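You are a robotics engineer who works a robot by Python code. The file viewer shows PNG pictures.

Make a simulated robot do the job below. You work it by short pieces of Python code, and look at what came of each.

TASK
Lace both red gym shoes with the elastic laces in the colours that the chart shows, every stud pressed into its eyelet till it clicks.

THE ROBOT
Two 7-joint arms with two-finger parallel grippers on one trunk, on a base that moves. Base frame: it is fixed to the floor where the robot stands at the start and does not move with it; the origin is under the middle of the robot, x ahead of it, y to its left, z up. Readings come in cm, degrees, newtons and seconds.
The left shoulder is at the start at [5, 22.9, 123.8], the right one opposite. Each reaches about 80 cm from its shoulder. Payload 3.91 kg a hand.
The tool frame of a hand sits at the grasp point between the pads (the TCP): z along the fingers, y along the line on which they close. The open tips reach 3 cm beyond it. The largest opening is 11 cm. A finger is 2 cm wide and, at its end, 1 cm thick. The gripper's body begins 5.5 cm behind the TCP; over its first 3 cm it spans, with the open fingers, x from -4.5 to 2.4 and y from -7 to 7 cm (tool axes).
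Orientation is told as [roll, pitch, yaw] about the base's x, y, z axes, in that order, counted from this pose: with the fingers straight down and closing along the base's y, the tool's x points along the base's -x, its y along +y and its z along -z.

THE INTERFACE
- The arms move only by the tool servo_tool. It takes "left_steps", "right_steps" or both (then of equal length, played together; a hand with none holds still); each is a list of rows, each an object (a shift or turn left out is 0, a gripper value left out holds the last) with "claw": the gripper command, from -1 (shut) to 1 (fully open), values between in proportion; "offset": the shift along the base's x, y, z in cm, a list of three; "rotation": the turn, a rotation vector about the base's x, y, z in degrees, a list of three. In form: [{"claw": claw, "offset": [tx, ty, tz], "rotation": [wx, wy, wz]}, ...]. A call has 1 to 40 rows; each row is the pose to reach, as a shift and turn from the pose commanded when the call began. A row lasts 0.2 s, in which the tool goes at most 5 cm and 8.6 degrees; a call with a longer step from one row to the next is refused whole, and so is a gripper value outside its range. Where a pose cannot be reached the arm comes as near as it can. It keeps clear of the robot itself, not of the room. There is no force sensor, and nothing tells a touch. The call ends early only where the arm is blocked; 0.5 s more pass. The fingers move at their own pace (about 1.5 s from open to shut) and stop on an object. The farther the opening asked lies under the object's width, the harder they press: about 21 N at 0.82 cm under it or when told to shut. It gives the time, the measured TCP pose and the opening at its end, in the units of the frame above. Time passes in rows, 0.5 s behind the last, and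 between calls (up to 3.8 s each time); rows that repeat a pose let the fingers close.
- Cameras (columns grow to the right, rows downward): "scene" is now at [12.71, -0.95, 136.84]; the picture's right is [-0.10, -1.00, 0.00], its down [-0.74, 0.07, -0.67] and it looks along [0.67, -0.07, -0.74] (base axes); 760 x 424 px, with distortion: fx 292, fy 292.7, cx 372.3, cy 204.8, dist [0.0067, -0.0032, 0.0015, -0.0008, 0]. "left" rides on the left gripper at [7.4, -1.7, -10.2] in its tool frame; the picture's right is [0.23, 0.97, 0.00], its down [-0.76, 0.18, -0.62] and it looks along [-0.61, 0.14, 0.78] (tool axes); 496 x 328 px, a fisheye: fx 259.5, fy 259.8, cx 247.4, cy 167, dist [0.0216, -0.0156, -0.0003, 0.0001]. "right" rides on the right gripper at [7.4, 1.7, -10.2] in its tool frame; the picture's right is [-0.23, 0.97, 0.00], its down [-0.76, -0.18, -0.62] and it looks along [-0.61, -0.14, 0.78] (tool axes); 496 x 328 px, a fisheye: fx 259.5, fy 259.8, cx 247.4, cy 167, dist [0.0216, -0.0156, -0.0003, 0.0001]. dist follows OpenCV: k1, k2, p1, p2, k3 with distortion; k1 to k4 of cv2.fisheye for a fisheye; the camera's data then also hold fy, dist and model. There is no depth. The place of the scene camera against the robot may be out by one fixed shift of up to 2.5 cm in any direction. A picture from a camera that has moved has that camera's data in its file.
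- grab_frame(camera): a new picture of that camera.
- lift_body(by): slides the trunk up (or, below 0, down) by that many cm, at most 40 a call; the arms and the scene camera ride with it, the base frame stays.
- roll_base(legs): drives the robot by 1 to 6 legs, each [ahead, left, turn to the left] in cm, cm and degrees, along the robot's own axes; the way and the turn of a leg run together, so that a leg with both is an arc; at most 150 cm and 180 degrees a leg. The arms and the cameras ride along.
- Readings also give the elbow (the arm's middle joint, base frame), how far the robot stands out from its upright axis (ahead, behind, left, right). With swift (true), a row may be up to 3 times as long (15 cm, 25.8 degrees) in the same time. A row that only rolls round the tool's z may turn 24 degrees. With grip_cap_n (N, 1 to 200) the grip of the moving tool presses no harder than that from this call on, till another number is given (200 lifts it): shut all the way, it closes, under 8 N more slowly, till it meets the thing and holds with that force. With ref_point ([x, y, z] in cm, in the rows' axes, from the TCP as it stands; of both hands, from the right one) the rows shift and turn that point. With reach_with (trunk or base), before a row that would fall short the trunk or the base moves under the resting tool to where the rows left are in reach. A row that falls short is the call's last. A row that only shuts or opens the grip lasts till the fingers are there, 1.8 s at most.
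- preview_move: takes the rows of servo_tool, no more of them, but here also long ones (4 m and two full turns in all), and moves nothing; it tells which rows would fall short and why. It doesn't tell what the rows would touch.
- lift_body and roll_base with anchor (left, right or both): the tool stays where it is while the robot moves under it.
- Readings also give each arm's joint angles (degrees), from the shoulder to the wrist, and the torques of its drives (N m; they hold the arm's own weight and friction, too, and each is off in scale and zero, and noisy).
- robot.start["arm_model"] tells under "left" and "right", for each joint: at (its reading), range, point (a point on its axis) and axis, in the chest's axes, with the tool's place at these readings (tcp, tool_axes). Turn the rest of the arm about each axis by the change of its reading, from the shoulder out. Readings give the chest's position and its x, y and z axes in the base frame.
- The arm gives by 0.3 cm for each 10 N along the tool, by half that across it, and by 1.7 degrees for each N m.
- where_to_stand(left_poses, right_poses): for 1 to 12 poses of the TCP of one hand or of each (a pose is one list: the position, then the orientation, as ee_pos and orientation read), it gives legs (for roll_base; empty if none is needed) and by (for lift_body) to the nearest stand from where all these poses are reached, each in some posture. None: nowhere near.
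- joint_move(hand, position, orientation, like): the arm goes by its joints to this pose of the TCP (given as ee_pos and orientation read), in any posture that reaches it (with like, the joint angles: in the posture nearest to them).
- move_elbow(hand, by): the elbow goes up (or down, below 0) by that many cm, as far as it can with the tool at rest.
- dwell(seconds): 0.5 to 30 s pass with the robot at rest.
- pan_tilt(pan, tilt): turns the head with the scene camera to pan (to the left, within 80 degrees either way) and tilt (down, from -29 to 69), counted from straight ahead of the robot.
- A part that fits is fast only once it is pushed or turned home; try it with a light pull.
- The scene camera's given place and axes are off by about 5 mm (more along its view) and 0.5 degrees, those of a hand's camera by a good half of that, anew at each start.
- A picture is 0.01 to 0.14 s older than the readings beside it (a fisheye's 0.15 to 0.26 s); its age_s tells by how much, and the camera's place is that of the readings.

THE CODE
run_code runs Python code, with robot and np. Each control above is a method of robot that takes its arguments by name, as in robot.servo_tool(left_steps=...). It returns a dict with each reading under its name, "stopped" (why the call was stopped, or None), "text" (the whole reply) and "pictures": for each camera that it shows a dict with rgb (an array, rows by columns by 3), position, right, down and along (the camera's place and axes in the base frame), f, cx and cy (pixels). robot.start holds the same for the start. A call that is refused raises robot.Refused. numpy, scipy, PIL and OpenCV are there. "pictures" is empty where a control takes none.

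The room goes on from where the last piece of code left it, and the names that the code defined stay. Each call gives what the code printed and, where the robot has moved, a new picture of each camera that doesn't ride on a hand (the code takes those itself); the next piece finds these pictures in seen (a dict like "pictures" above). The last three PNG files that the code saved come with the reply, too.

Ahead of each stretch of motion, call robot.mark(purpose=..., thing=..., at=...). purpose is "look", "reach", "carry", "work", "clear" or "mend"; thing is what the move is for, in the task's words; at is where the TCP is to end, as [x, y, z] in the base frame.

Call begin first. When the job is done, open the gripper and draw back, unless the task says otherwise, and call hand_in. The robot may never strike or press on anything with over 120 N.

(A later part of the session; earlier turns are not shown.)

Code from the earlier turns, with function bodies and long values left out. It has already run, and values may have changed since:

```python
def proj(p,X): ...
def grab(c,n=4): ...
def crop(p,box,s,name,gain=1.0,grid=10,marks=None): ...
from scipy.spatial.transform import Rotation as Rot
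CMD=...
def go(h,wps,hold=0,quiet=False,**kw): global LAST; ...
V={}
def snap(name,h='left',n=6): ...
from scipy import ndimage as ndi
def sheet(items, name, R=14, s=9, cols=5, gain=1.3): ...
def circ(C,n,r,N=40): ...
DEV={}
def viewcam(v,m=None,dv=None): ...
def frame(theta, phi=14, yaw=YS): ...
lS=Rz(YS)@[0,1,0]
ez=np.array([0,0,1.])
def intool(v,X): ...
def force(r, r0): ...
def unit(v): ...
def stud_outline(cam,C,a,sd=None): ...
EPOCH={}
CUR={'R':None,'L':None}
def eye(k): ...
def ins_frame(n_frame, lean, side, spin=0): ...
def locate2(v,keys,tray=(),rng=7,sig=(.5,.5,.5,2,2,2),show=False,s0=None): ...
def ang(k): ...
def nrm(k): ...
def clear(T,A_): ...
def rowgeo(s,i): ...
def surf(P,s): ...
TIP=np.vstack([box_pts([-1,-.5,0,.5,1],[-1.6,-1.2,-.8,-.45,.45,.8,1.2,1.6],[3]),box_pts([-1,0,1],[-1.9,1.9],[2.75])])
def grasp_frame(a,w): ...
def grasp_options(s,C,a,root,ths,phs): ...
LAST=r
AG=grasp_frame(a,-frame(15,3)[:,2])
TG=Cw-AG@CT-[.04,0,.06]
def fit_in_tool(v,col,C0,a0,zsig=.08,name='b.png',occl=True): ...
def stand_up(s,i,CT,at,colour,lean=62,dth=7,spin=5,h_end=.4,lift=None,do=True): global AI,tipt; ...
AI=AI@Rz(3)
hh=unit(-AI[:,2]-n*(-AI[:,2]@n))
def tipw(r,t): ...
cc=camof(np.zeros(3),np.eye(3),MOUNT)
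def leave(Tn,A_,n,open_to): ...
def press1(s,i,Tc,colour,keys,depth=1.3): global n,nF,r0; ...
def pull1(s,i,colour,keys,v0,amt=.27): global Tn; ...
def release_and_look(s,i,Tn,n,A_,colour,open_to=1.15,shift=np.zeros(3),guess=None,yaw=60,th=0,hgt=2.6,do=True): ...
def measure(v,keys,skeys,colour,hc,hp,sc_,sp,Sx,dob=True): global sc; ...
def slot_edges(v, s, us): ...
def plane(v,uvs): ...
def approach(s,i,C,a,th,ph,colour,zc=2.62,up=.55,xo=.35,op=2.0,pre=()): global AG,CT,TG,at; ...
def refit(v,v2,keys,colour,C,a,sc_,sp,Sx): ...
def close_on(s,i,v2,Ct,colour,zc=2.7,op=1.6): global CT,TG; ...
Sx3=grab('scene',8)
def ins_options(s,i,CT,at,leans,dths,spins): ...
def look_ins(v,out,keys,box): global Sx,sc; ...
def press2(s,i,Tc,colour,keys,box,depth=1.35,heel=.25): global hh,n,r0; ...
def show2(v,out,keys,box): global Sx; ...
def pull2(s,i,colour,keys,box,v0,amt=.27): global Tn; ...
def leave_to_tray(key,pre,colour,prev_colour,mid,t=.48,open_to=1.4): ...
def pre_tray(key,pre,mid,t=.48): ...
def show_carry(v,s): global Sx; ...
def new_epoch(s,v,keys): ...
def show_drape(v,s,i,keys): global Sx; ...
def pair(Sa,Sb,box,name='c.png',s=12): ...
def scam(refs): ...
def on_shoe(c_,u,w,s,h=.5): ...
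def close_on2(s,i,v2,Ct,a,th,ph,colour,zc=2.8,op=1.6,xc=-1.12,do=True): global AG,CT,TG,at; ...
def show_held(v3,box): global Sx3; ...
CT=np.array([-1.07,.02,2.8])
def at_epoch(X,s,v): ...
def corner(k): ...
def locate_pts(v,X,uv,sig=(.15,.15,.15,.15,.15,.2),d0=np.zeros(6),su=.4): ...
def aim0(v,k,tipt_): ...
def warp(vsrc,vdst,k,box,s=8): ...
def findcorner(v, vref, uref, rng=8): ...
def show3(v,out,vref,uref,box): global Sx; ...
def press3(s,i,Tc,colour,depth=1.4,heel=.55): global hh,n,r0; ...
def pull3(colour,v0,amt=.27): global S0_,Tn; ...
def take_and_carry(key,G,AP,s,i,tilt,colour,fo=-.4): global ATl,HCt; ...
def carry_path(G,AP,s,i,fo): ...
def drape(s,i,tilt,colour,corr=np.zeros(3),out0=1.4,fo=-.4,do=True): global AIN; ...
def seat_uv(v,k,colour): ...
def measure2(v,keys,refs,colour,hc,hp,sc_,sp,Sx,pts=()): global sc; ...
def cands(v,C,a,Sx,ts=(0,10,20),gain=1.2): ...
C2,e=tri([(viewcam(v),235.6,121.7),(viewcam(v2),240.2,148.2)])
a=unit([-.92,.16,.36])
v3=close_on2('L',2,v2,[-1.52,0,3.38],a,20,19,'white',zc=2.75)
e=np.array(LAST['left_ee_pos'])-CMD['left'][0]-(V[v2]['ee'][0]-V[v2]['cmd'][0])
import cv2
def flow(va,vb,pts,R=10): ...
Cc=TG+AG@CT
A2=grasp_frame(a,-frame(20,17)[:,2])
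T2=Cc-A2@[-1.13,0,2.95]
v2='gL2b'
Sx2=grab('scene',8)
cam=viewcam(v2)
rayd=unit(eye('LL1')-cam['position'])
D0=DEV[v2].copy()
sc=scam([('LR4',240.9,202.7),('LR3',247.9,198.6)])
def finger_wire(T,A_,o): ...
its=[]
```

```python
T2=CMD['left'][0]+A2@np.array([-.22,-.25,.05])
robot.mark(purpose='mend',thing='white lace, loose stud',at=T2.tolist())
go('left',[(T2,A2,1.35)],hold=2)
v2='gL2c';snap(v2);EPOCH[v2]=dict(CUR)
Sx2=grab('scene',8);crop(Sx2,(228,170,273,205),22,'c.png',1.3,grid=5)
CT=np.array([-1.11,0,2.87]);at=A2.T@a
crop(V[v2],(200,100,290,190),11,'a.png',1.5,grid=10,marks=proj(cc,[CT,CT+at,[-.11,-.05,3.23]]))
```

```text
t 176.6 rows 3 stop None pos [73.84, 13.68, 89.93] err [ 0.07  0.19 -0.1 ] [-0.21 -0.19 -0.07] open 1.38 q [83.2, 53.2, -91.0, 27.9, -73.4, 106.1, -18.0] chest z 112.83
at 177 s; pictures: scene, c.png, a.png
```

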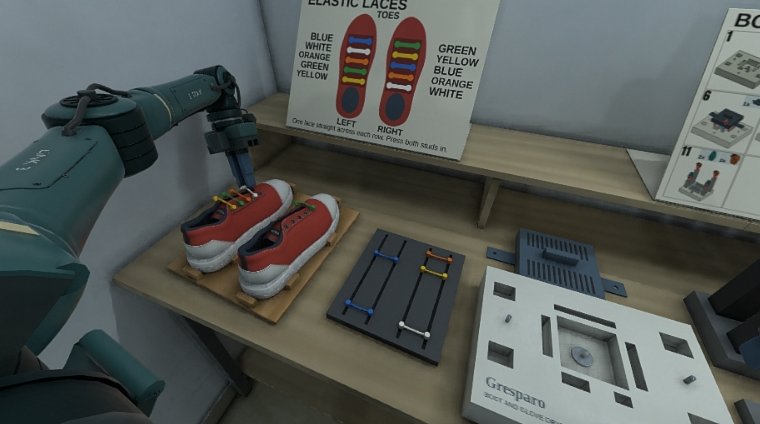

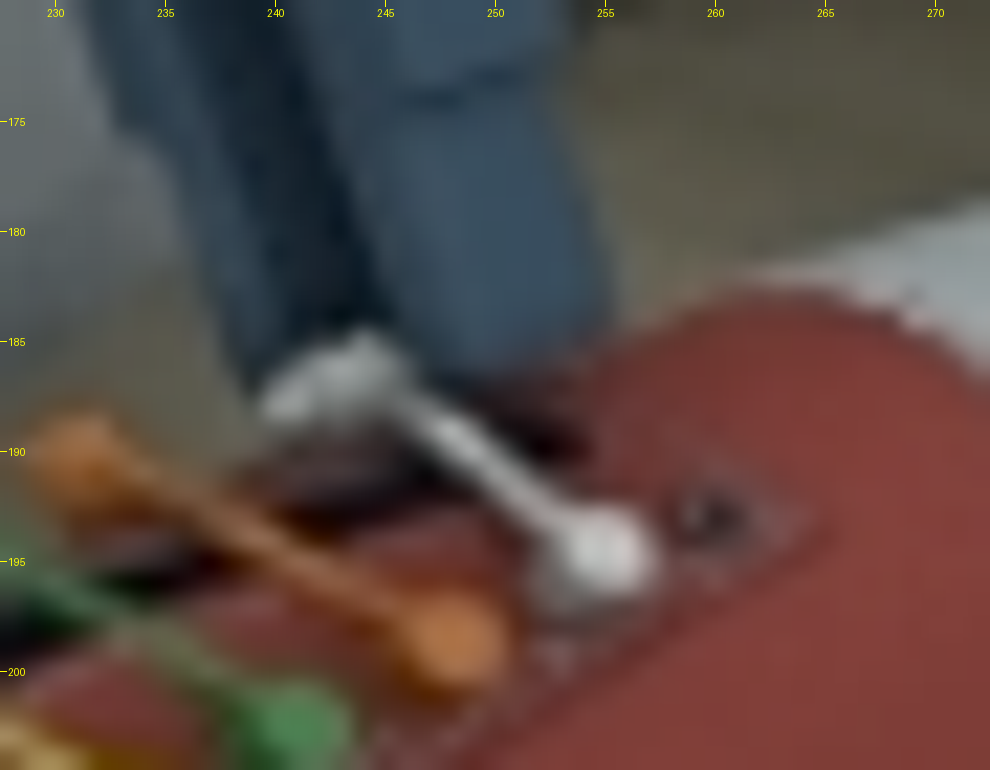

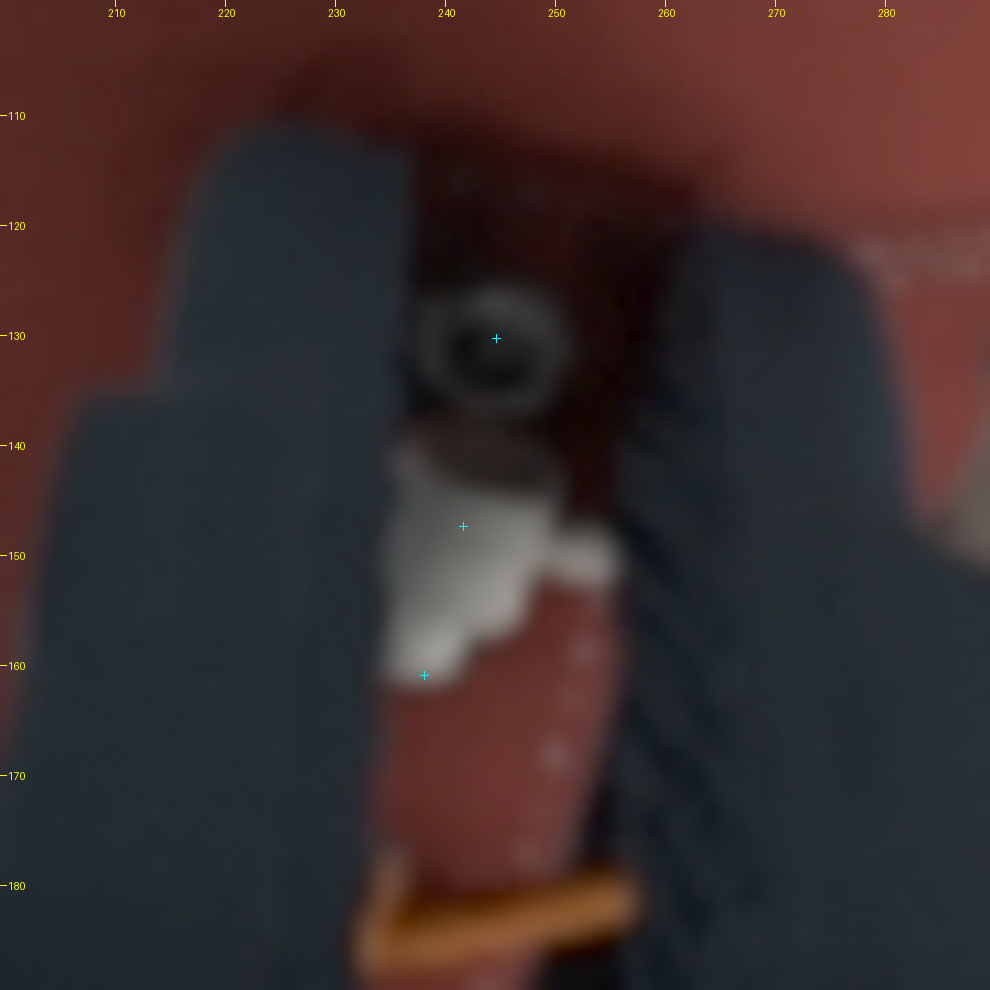

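```python
r0=LAST;AG=A2;TG=T2-A2[:,2]*.03
go('left',[(TG,A2,0)],hold=3);print(force(LAST,r0))
v3='cL2b';snap(v3);EPOCH[v3]=dict(CUR);show_held(v3,(228,172,263,202))
```

```text
t 177.8 rows 4 stop None pos [73.83, 13.69, 89.95] err [ 0.05  0.19 -0.11] [-0.21 -0.19 -0.07] open 0.74 q [83.2, 53.2, -91.1, 27.9, -73.4, 106.2, -18.0] chest z 112.83
[0.44 0.45 1.76]
at 178 s; pictures: scene, c.png, a.png
```

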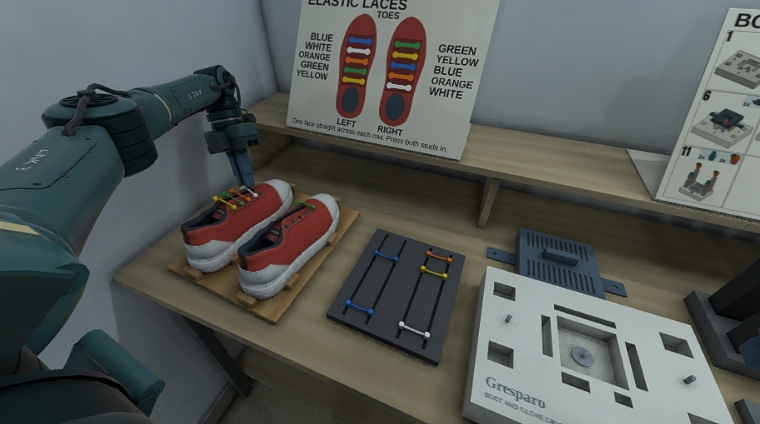

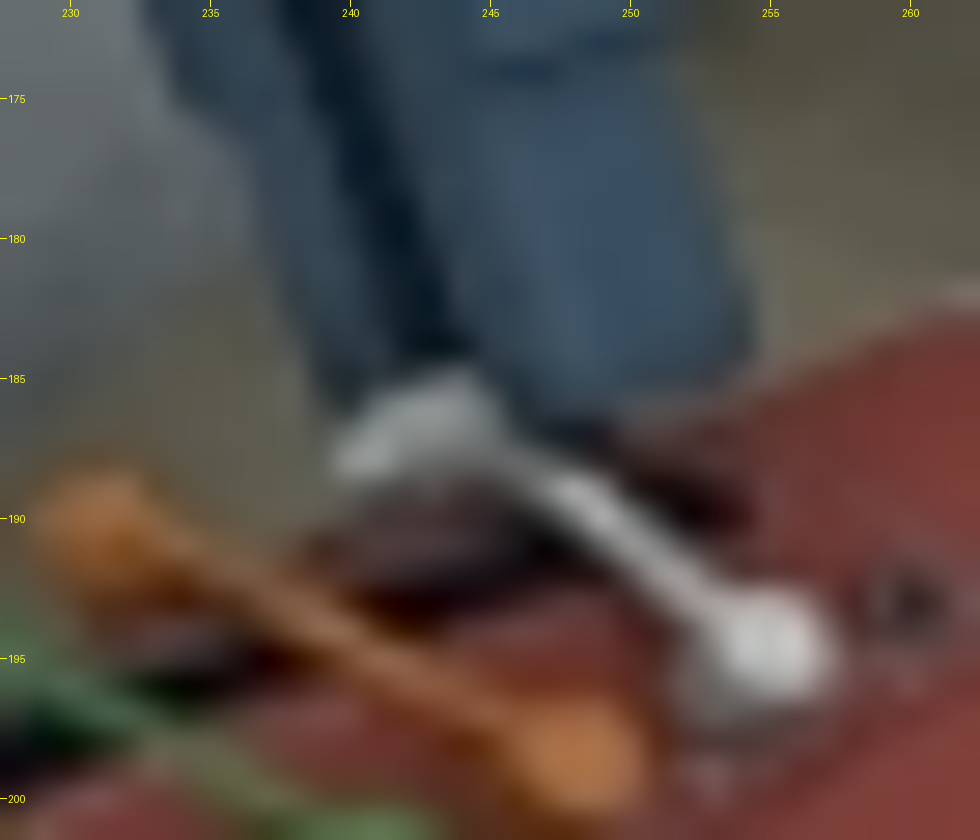

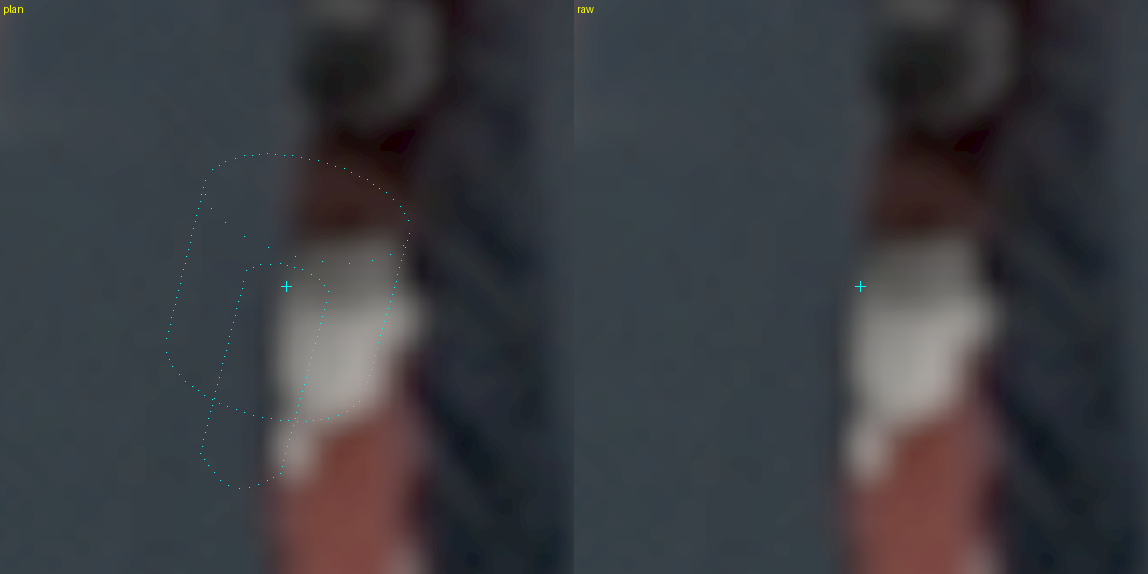

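```python
at=unit([-.99,.09,-.06])
ins_options('L',2,CT,at,[72],[6],[22,26])
stand_up('L',2,CT,at,'white',lean=72,dth=6,spin=24,h_end=.3,do=False)
```

```text
lean 72 dth 6 spin 22 off 19 wall 8.8 shoe 0.7 tip 0.55
lean 72 dth 6 spin 26 off 19 wall 9.4 shoe 0.9 tip 0.55
off axis 19 head to head [4.5, 4.8, 4.9, 5.0, 4.9] tip gap 0.68
12 {'wall': 3.7, 'shoe': 1.3, 'shelf': 5.2, 'box': 9.0, 'elbow': 4.5, 'ikerr': 0.0} [  78.  101.  -97.  114. -139.   35.   83.]
at 178 s; pictures: none, as the robot has not moved
```

```python
v4=stand_up('L',2,CT,at,'white',lean=72,dth=6,spin=23,h_end=.3)
DEV[v4]=np.r_[np.array(LAST['left_ee_pos'])-CMD['left'][0],0,0,0]*.5
cam=viewcam(v4);Sx=grab('scene',8);crop(Sx,(220,173,262,205),22,'c.png',1.5,grid=5)
crop(V[v4],(200,85,310,180),8,'a.png',1.6,grid=10,marks=list(proj(cam,[corner('LL')]+[eye('LL%d'%j) for j in range(1,6)])))
sheet([(V[v4],'plan',proj(cc,CT)[0]+[0,4],stud_outline(cc,CT,at)+[proj(cam,circ(eye('LL2'),nrm('LL2'),.37,30))]),(V[v4],'raw',proj(cc,CT)[0]+[0,4],[])],'b.png',R=20,s=14,cols=2,gain=1.7)
```

```text
off axis 19 head to head [4.5, 4.8, 4.9, 5.0, 4.9] tip gap 0.68
12 {'wall': 3.7, 'shoe': 1.2, 'shelf': 5.2, 'box': 9.0, 'elbow': 4.5, 'ikerr': 0.0} [  78.  102.  -98.  113. -139.   34.   82.]
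t 180.7 rows 14 stop None pos [69.95, 13.78, 91.07] err [-0.08  0.    0.01] [-0.05 -0.19  0.01] open 0.74 q [81.8, 102.2, -100.6, 113.8, -138.0, 34.4, 80.6] chest z 112.6
elbow gap 4.570800000000002
at 181 s; pictures: scene, c.png, a.png, b.png
```

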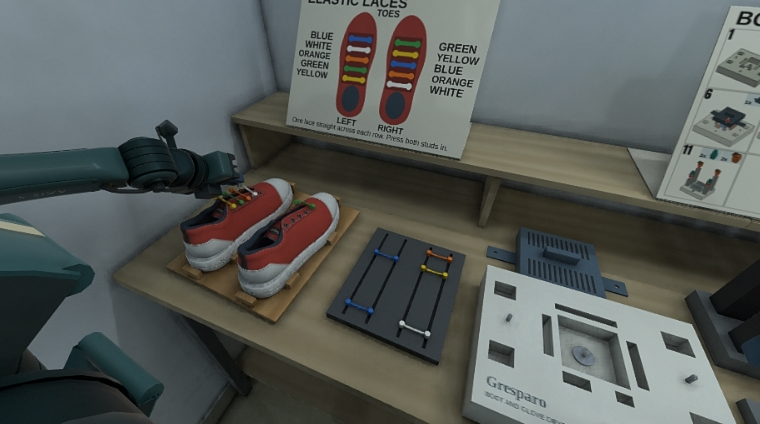

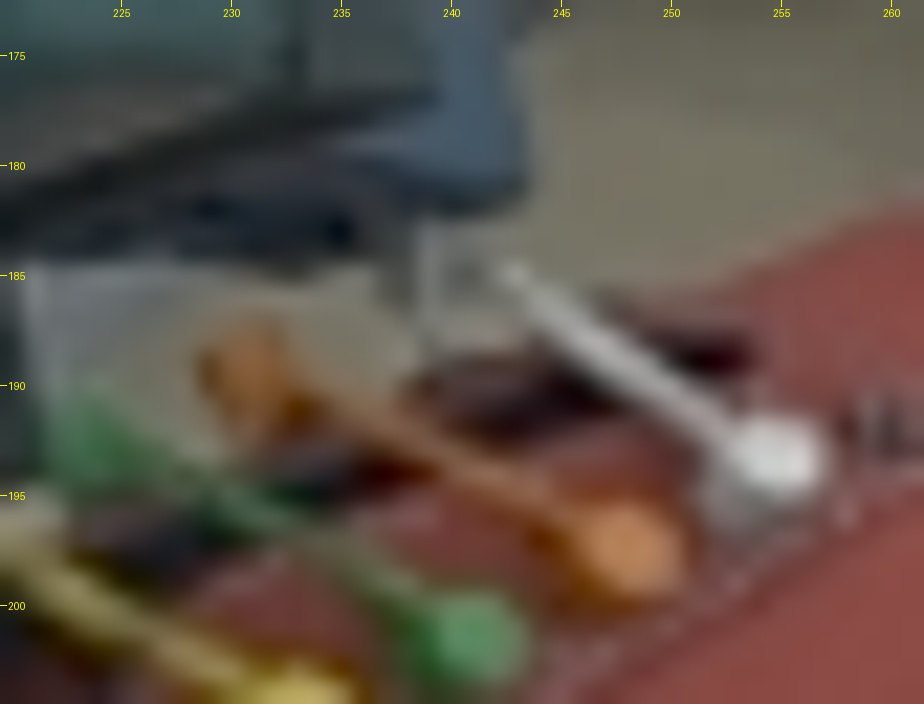

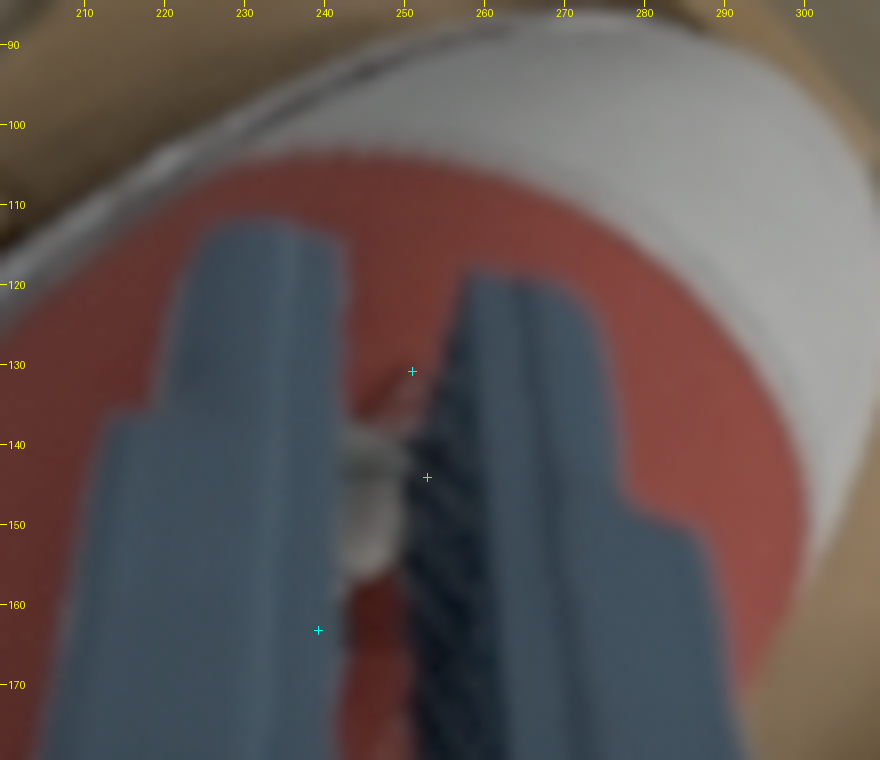

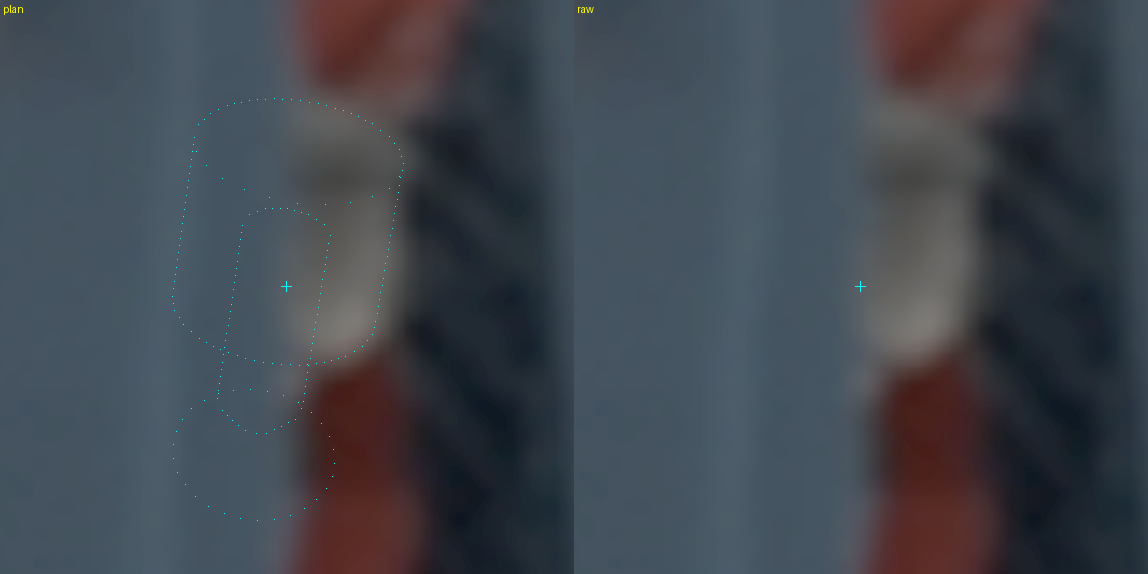

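```python
def findcorner2(v,vref,uref,seed,rng=4):
    g=lambda k:ndi.gaussian_filter(V[k]['rgb'].astype(float)[...,0],.6)
    a_,b_=g(vref),g(v);ys,xs=np.mgrid[-4:5.1:1,-6:2.1:1];m=(ys<3)|(xs<-1)
    t=ndi.map_coordinates(a_,[ys[m]+uref[1],xs[m]+uref[0]],order=1);t=(t-t.mean())/t.std()
    def s_(dx,dy):
        q=ndi.map_coordinates(b_,[ys[m]+seed[1]+dy,xs[m]+seed[0]+dx],order=1);return (t*(q-q.mean())/q.std()).mean()
    b=max((s_(dx,dy),dx,dy) for dx in np.arange(-rng,rng,.25) for dy in np.arange(-rng,rng,.25));return np.array(seed)+b[1:],b[0]
uv,s_=findcorner2(v4,'iL3',(258.7,112.2),(251,130));print(uv,s_)
locate_pts(v4,[corner('LL')],[uv],d0=DEV[v4].copy());cam=viewcam(v4)
aim0(v4,'LL2',CT+at*.81-AI.T@nrm('LL2')*.19)
sheet([(V[v4],'corner',uv,[]),(V[v4],'ring',proj(cam,eye('LL2'))[0],[proj(cam,circ(eye('LL2'),nrm('LL2'),.41,40))]),(V['iL3'],'ref',np.array([258.7,112.2]),[])],'a.png',R=11,s=20,cols=3,gain=2.2)
sc=scam([('LR4',240.8,201.7),('LR3',247.9,197.6)]);d=DEV[v4];Cw=CMD['left'][0]+d[:3]+AI@CT
sheet([(Sx,'plan',proj(sc,Cw)[0],stud_outline(sc,Cw,AI@at)+[proj(sc,circ(eye('LL2'),nrm('LL2'),.41,40))]),(Sx,'raw',proj(sc,Cw)[0],[])],'b.png',R=11,s=25,cols=2,gain=1.1)
```

```text
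[250.  130.5] 0.9586522262267414
iL2 [-0.03 -0.08  0.03 -0.01 -0.   -0.01] [0.1 0. ]
LL2 eyelet in tool [-2.36  0.05  2.94] tip above 0.27 sideways [-0.01 -0.07 -0.  ]
at 181 s; pictures: a.png, b.png
```

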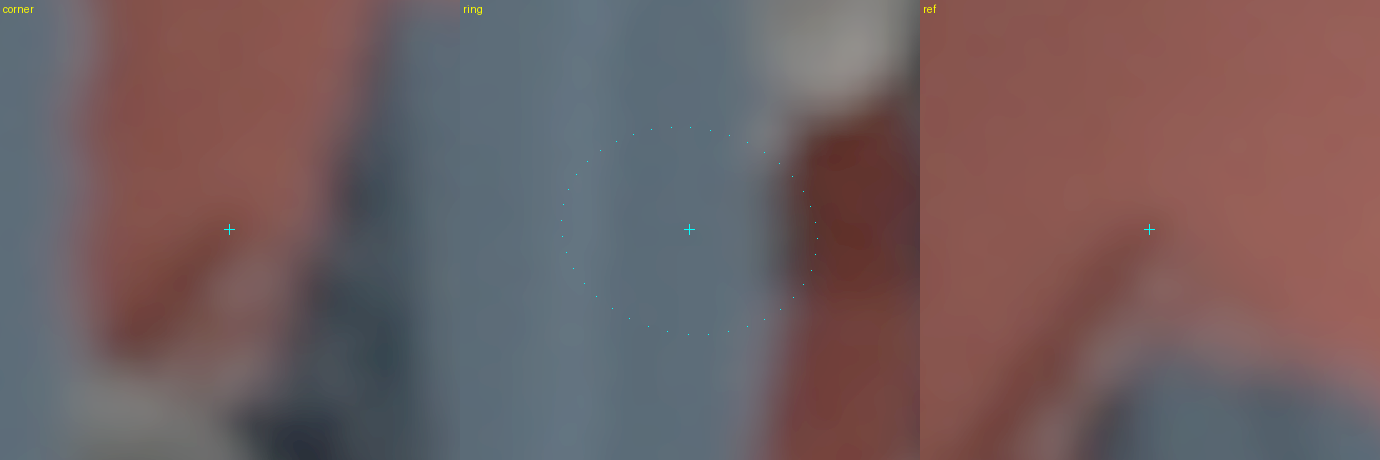

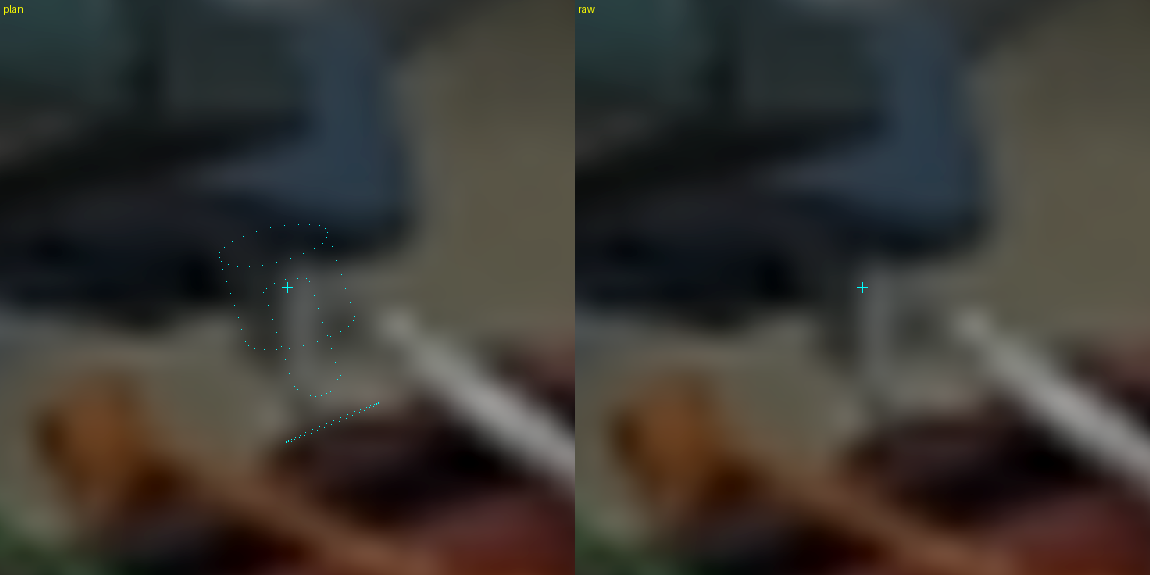

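```python
n=nrm('LL2');Tc=aim0(v4,'LL2',CT+at*.81-AI.T@n*.19+[0,.02,0]);uL2=uv
def findcorner(v,vref,uref,rng=8):
    return findcorner2(v,vref,uref,(uref[0]+1,uref[1]-4),rng=8)
r=press3('L',2,Tc,'white',depth=1.4,heel=.45);show3('pLL2','LL2','iL2',tuple(uv),(220,173,262,205))
```

```text
LL2 eyelet in tool [-2.36  0.05  2.94] tip above 0.27 sideways [-0.01 -0.09 -0.  ]
t 182.2 rows 7 stop None pos [69.66, 13.51, 90.65] err [0.56 0.6  0.77] [ 0.67 -1.94  0.54] open 0.77 q [82.1, 102.3, -103.0, 115.2, -145.5, 34.0, 87.3] chest z 112.6
pLL2 [ 0.56  0.46  0.81  0.66 -1.94  0.53] [0.1 0. ]
corner [250.5  125.75] 0.99 F axial 16.5 heelward 11.3 open 0.77 eyelet in tool [-1.85 -0.    2.89] travel -0.49
at 182 s; pictures: scene, c.png, a.png, b.png
```

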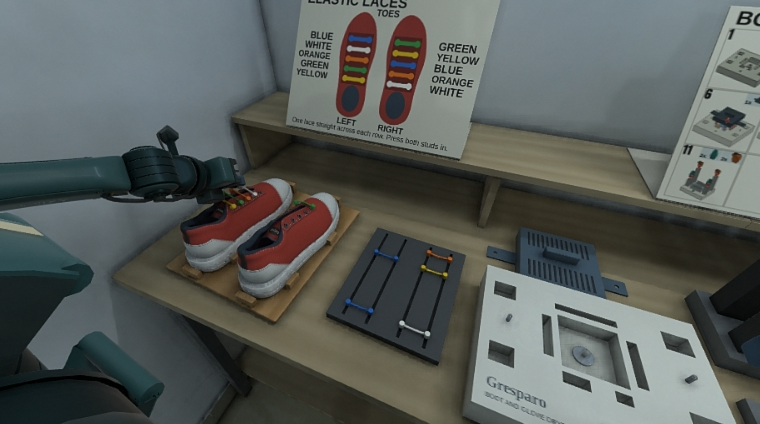

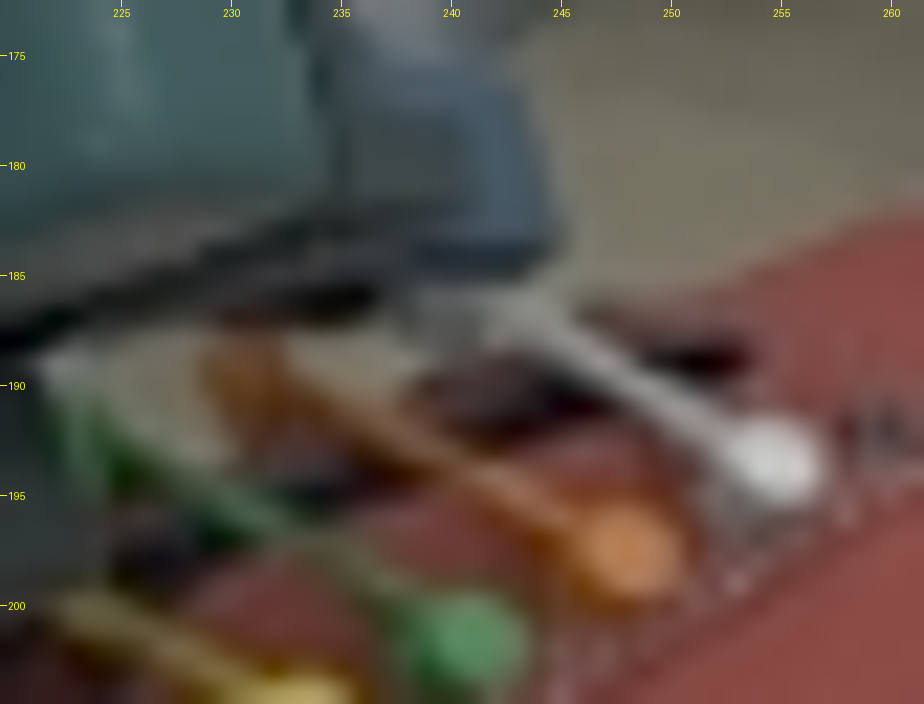

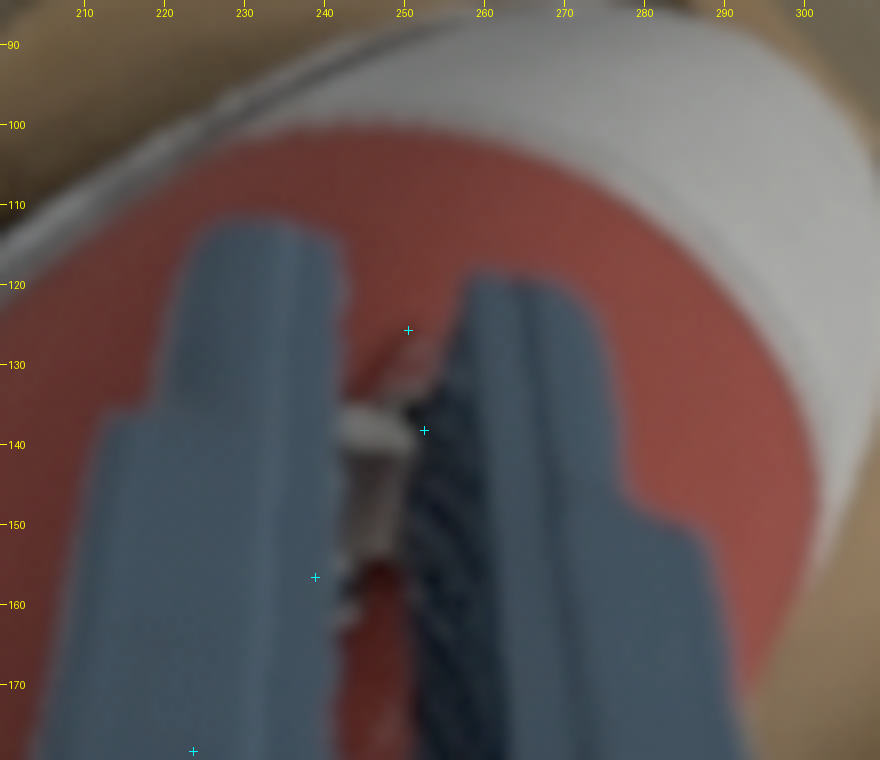

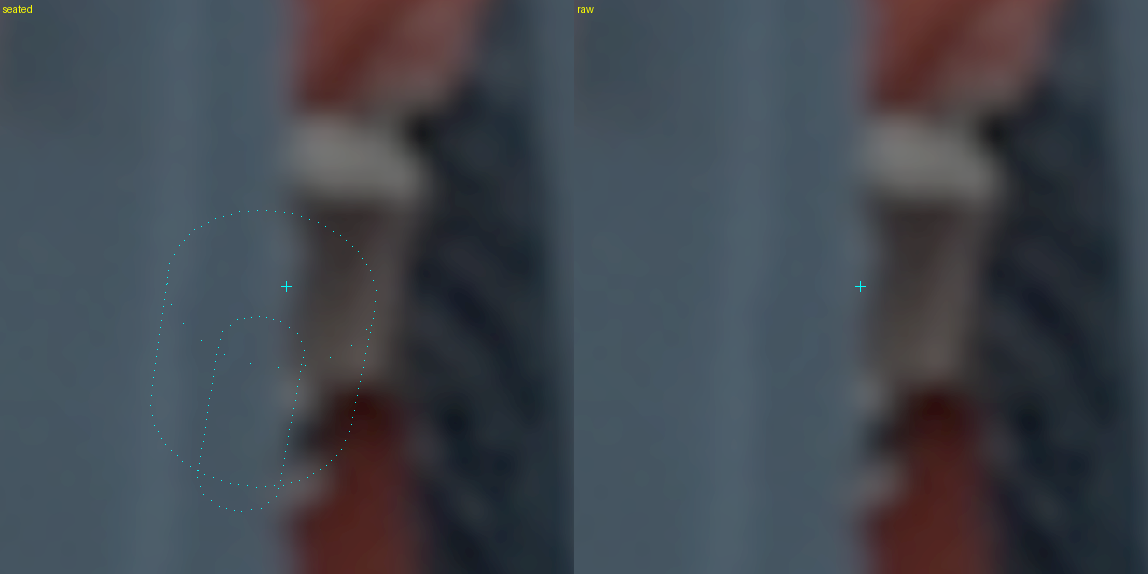

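```python
def nb_gap(T,A_,ks):
    g=9
    for k in ks:
        P=np.vstack([circ(eye(k)+nrm(k)*.85,nrm(k),r_,36) for r_ in(.2,.42)]);Q=(P-T)@A_;m=(np.abs(Q[:,1])>.37)&(np.abs(Q[:,1])<1.5)&(Q[:,2]<3)
        if m.any(): g=min(g,(-1-Q[m,0]).min())
    return g
def ins_options(s,i,CT,at,leans,dths,spins,out=None):
    med,o_,sg,rid=rowgeo(s,i);out=out or o_;th,ph=ang(out);E=eye(out);n=nrm(out);ks=[out[:2]+str(j) for j in range(i+1,6)]
    for lean in leans:
        for dth in dths:
            for spin in spins:
                A_=ins_frame(frame(th-sg*dth,ph),lean,-1,sg*spin);T=E+n*.47-A_@CT;cl=clear(T,A_);P=TIP@A_.T+T
                print('lean',lean,'dth',dth,'spin',spin,'off %.0f wall %.1f shoe %.1f tip %.2f neighbour %.2f'%(np.degrees(np.arccos(-(A_@at)@n)),cl['wall'],cl['shoe'],(P[:,2]-surf(P,s)).min(),nb_gap(T,A_,ks)))
d=DEV['pLL2'];Ad=Rot.from_rotvec(np.radians(d[3:])).as_matrix()@AI;print('now',nb_gap(CMD['left'][0]+d[:3],Ad,['LL3','LL4','LL5']),clear(CMD['left'][0]+d[:3],Ad))
d=DEV['pLL3'];T_,A_=V['pLL3']['cmd'];Ad=Rot.from_rotvec(np.radians(d[3:])).as_matrix()@A_;print('row 3 when seated',nb_gap(T_+d[:3],Ad,['LL4','LL5']),clear(T_+d[:3],Ad))
ins_options('L',2,np.array([-.98,0,2.9]),at,[69,72],[0,6],[10,16,23,30])
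print(AI.T@force(LAST,r0)@AI.T, force(LAST,r0), np.array(LAST['left_joint torques'])-r0['left_joint torques'])
```

```text
now 0.3788624844507782 {'wall': np.float64(9.107707767624476), 'shoe': np.float64(0.6155800920411423), 'shelf': np.float64(22.491110514817493), 'box': np.float64(9.0)}
row 3 when seated 0.009713706962487967 {'wall': np.float64(6.78002185831652), 'shoe': np.float64(0.6229403240310774), 'shelf': np.float64(24.585342591301995), 'box': np.float64(9.0)}
lean 69 dth 0 spin 10 off 25 wall 5.3 shoe 0.6 tip 0.56 neighbour 0.14
lean 69 dth 0 spin 16 off 25 wall 6.4 shoe 0.7 tip 0.56 neighbour 0.12
lean 69 dth 0 spin 23 off 25 wall 7.3 shoe 1.2 tip 0.56 neighbour 0.09
lean 69 dth 0 spin 30 off 25 wall 8.2 shoe 1.7 tip 0.56 neighbour 0.05
lean 69 dth 6 spin 10 off 23 wall 6.7 shoe 0.7 tip 0.49 neighbour 0.14
lean 69 dth 6 spin 16 off 23 wall 7.7 shoe 0.8 tip 0.49 neighbour 0.12
lean 69 dth 6 spin 23 off 22 wall 8.6 shoe 1.1 tip 0.49 neighbour 0.09
lean 69 dth 6 spin 30 off 21 wall 9.6 shoe 1.6 tip 0.49 neighbour 0.06
lean 72 dth 0 spin 10 off 22 wall 5.8 shoe 0.1 tip 0.56 neighbour 0.05
lean 72 dth 0 spin 16 off 22 wall 6.8 shoe 0.3 tip 0.57 neighbour 0.04
lean 72 dth 0 spin 23 off 22 wall 7.8 shoe 0.8 tip 0.57 neighbour 0.01
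lean 72 dth 0 spin 30 off 22 wall 8.7 shoe 1.4 tip 0.57 neighbour -0.02
lean 72 dth 6 spin 10 off 20 wall 7.1 shoe 0.2 tip 0.49 neighbour 0.06
lean 72 dth 6 spin 16 off 20 wall 8.0 shoe 0.3 tip 0.50 neighbour 0.04
lean 72 dth 6 spin 23 off 19 wall 9.0 shoe 0.7 tip 0.50 neighbour 0.02
lean 72 dth 6 spin 30 off 18 wall 10.1 shoe 1.2 tip 0.50 neighbour -0.01
[-19.07   0.06  -6.46] [-19.07   0.06  -6.46] [-5.88 -1.24 -8.58  5.59  2.37  0.14 -0.01]
at 182 s; pictures: none, as the robot has not moved
```

```python
CT=np.array([-.98,0,2.9]);tipt=CT+at
Ew=Tc+AI@(np.array([-1.11,0,2.87])+at*.81-AI.T@n*.19)
AI0=AI.copy();ax=np.cross(hh,n);AI=Rot.from_rotvec(ax*np.radians(2.5)).as_matrix()@AI0
print('lean',np.degrees(np.arccos(-AI[:,2]@n)))
tr=CT+at*.81-AI.T@n*.19;Tc=Ew-AI@tr
robot.mark(purpose='work',thing='white lace, second stud',at=(Tc-n*1.4).tolist())
r=go('left',[(Tc-n*.8+hh*.0,AI,None),(Tc-n*1.1+hh*.03,AI,None),(Tc-n*1.4+hh*.08,AI,None)],hold=2)
show3('pLL2b','LL2','iL2',tuple(uL2),(220,173,262,205))
```

```text
lean 71.9261252444091
t 183.3 rows 5 stop None pos [69.66, 13.56, 90.41] err [0.21 0.56 0.74] [ 0.7  -1.85  0.6 ] open 0.77 q [80.8, 101.8, -100.8, 113.6, -138.4, 33.6, 81.2] chest z 112.59
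pLL2b [ 0.35  0.4   0.86  0.68 -1.88  0.59] [ 0.1 -0. ]
corner [251.5 123.5] 0.99 F axial 18.1 heelward 3.3 open 0.77 eyelet in tool [-1.71  0.01  2.76] travel -0.76
at 183 s; pictures: scene, c.png, a.png, b.png
```

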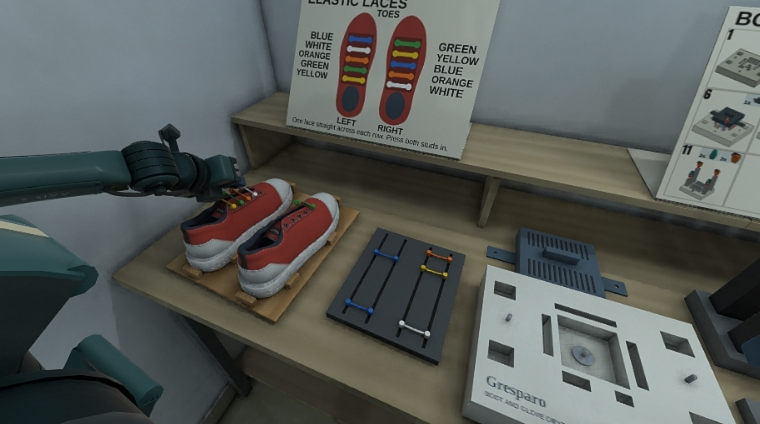

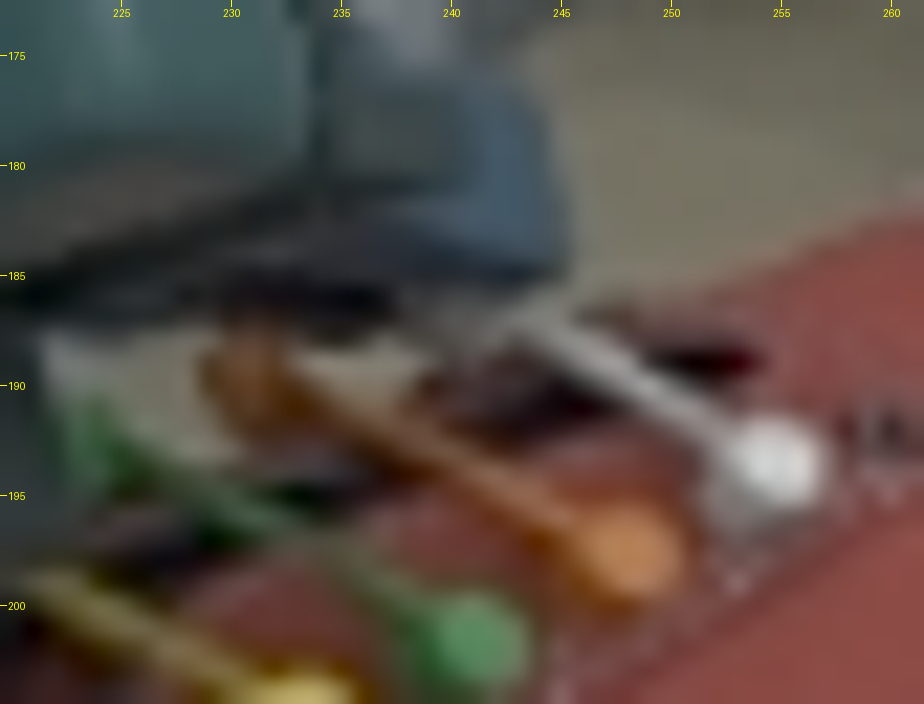

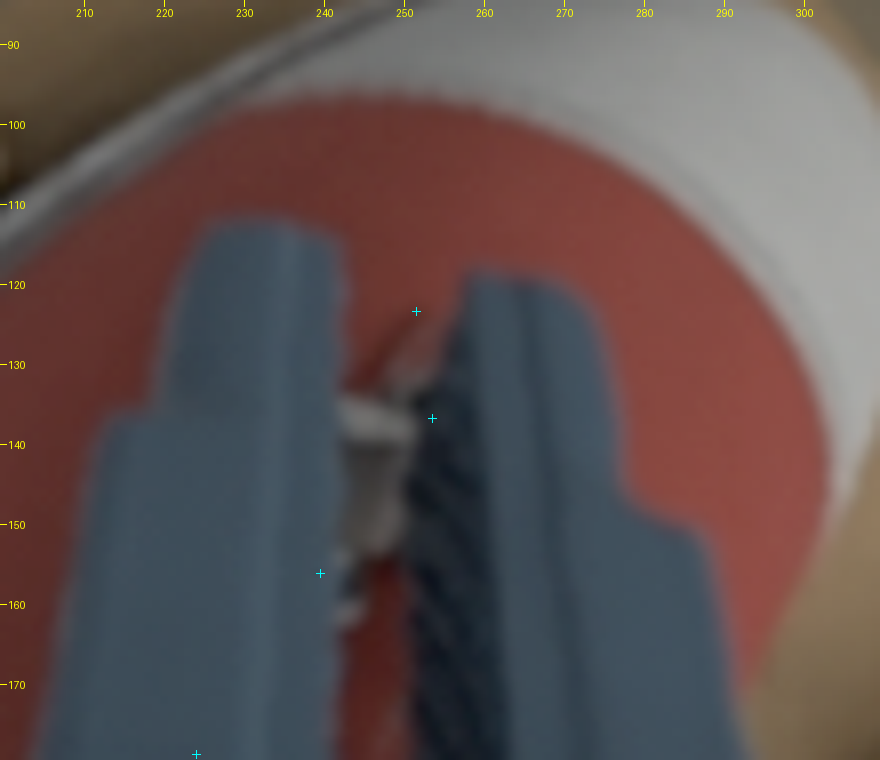

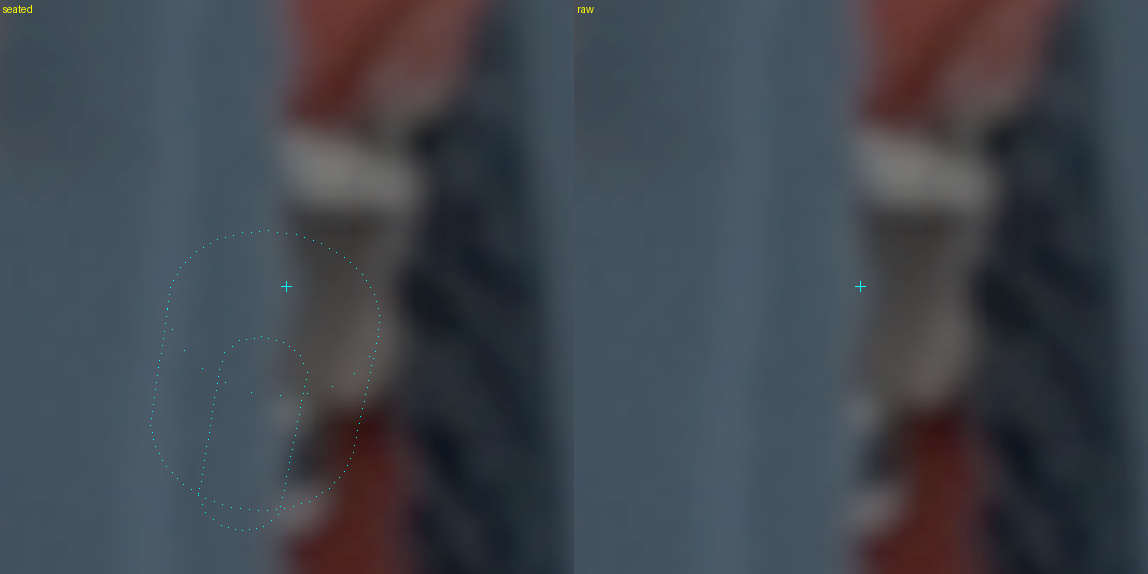

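```python
hh=unit(-AI[:,2]-n*(-AI[:,2]@n))
robot.mark(purpose='mend',thing='white lace, second stud',at=(Tc-n*.58+hh*.55).tolist())
go('left',[(Tc-n*.65+hh*.12,AI,None)],hold=0,quiet=True)
r=go('left',[(Tc-n*.62+hh*.2,AI,None),(Tc-n*.6+hh*.38,AI,None),(Tc-n*.57+hh*.56,AI,None)],hold=3,grip_cap_n=9)
show3('pLL2c','LL2','iL2',tuple(uL2),(220,173,262,205))
```

```text
t 185.1 rows 6 stop None pos [69.63, 13.56, 90.66] err [0.35 0.24 0.1 ] [ 0.23 -0.56  0.01] open 0.8 q [80.2, 102.3, -99.1, 113.6, -133.5, 34.1, 76.7] chest z 112.44
pLL2c [ 0.37  0.07  0.16  0.21 -0.57 -0.01] [0.1 0. ]
corner [251.5  120.25] 0.98 F axial 4.9 heelward 6.3 open 0.8 eyelet in tool [-1.67 -0.01  3.04] travel -0.62
at 185 s; pictures: scene, c.png, a.png, b.png
```

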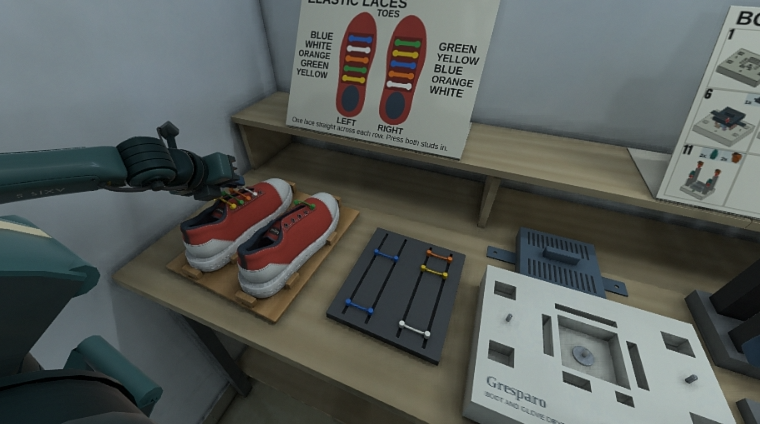

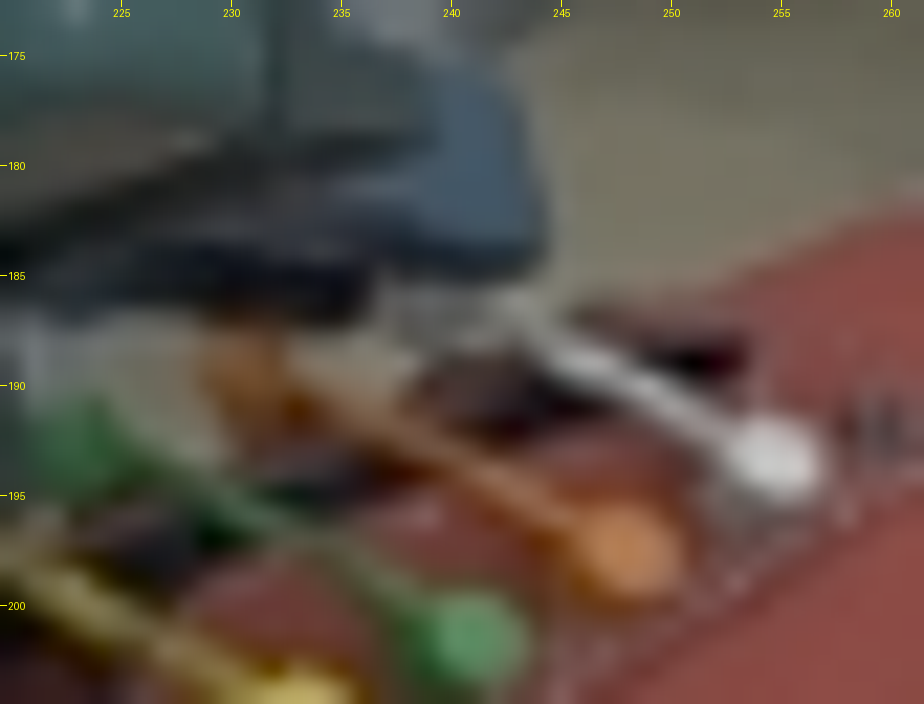

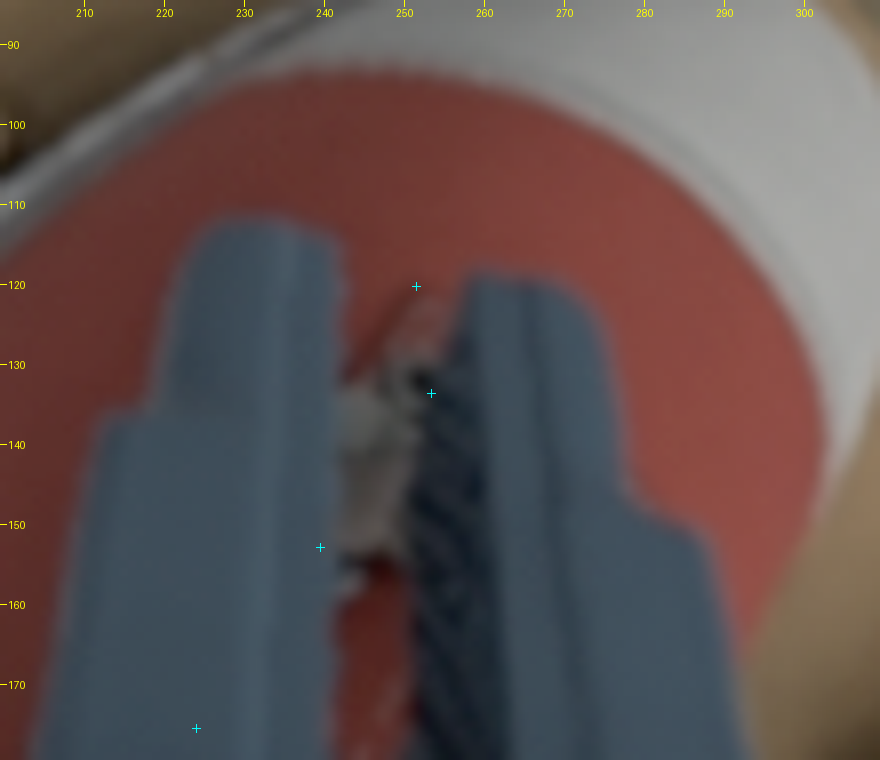

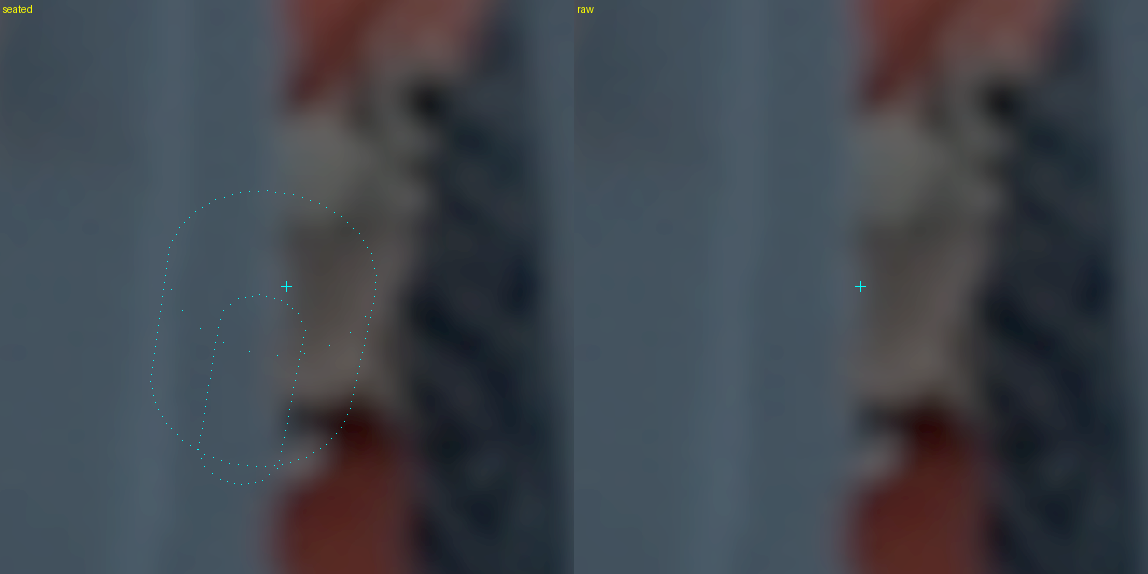

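```python
r=go('left',[(Tc-n*.58+hh*.76,AI,None)],hold=3)
show3('pLL2d','LL2','iL2',tuple(uL2),(220,173,262,205))
def try_tool(v,cs,name='b.png'):
    sheet([(V[v],str(np.round(a_,2)),proj(cc,cs[0][0])[0]+[0,3],stud_outline(cc,C_,a_)) for C_,a_ in cs]+[(V[v],'raw',proj(cc,cs[0][0])[0]+[0,3],[])],name,R=17,s=11,cols=4,gain=1.7)
try_tool('pLL2d',[(np.array([-.87,0,2.92]),unit([-1,.05,z])) for z in (0,.15,.3)])
```

```text
t 186.0 rows 4 stop None pos [69.24, 13.66, 90.63] err [ 0.13  0.39 -0.02] [ 0.23 -0.56  0.01] open 0.81 q [80.2, 102.7, -99.2, 114.1, -133.7, 34.1, 76.9] chest z 112.44
pLL2d [ 0.38  0.08  0.21  0.19 -0.61 -0.02] [ 0.2 -0. ]
corner [251.25 118.5 ] 0.95 F axial 5.4 heelward 4.0 open 0.81 eyelet in tool [-1.64 -0.03  3.25] travel -0.71
at 186 s; pictures: scene, c.png, a.png, b.png
```

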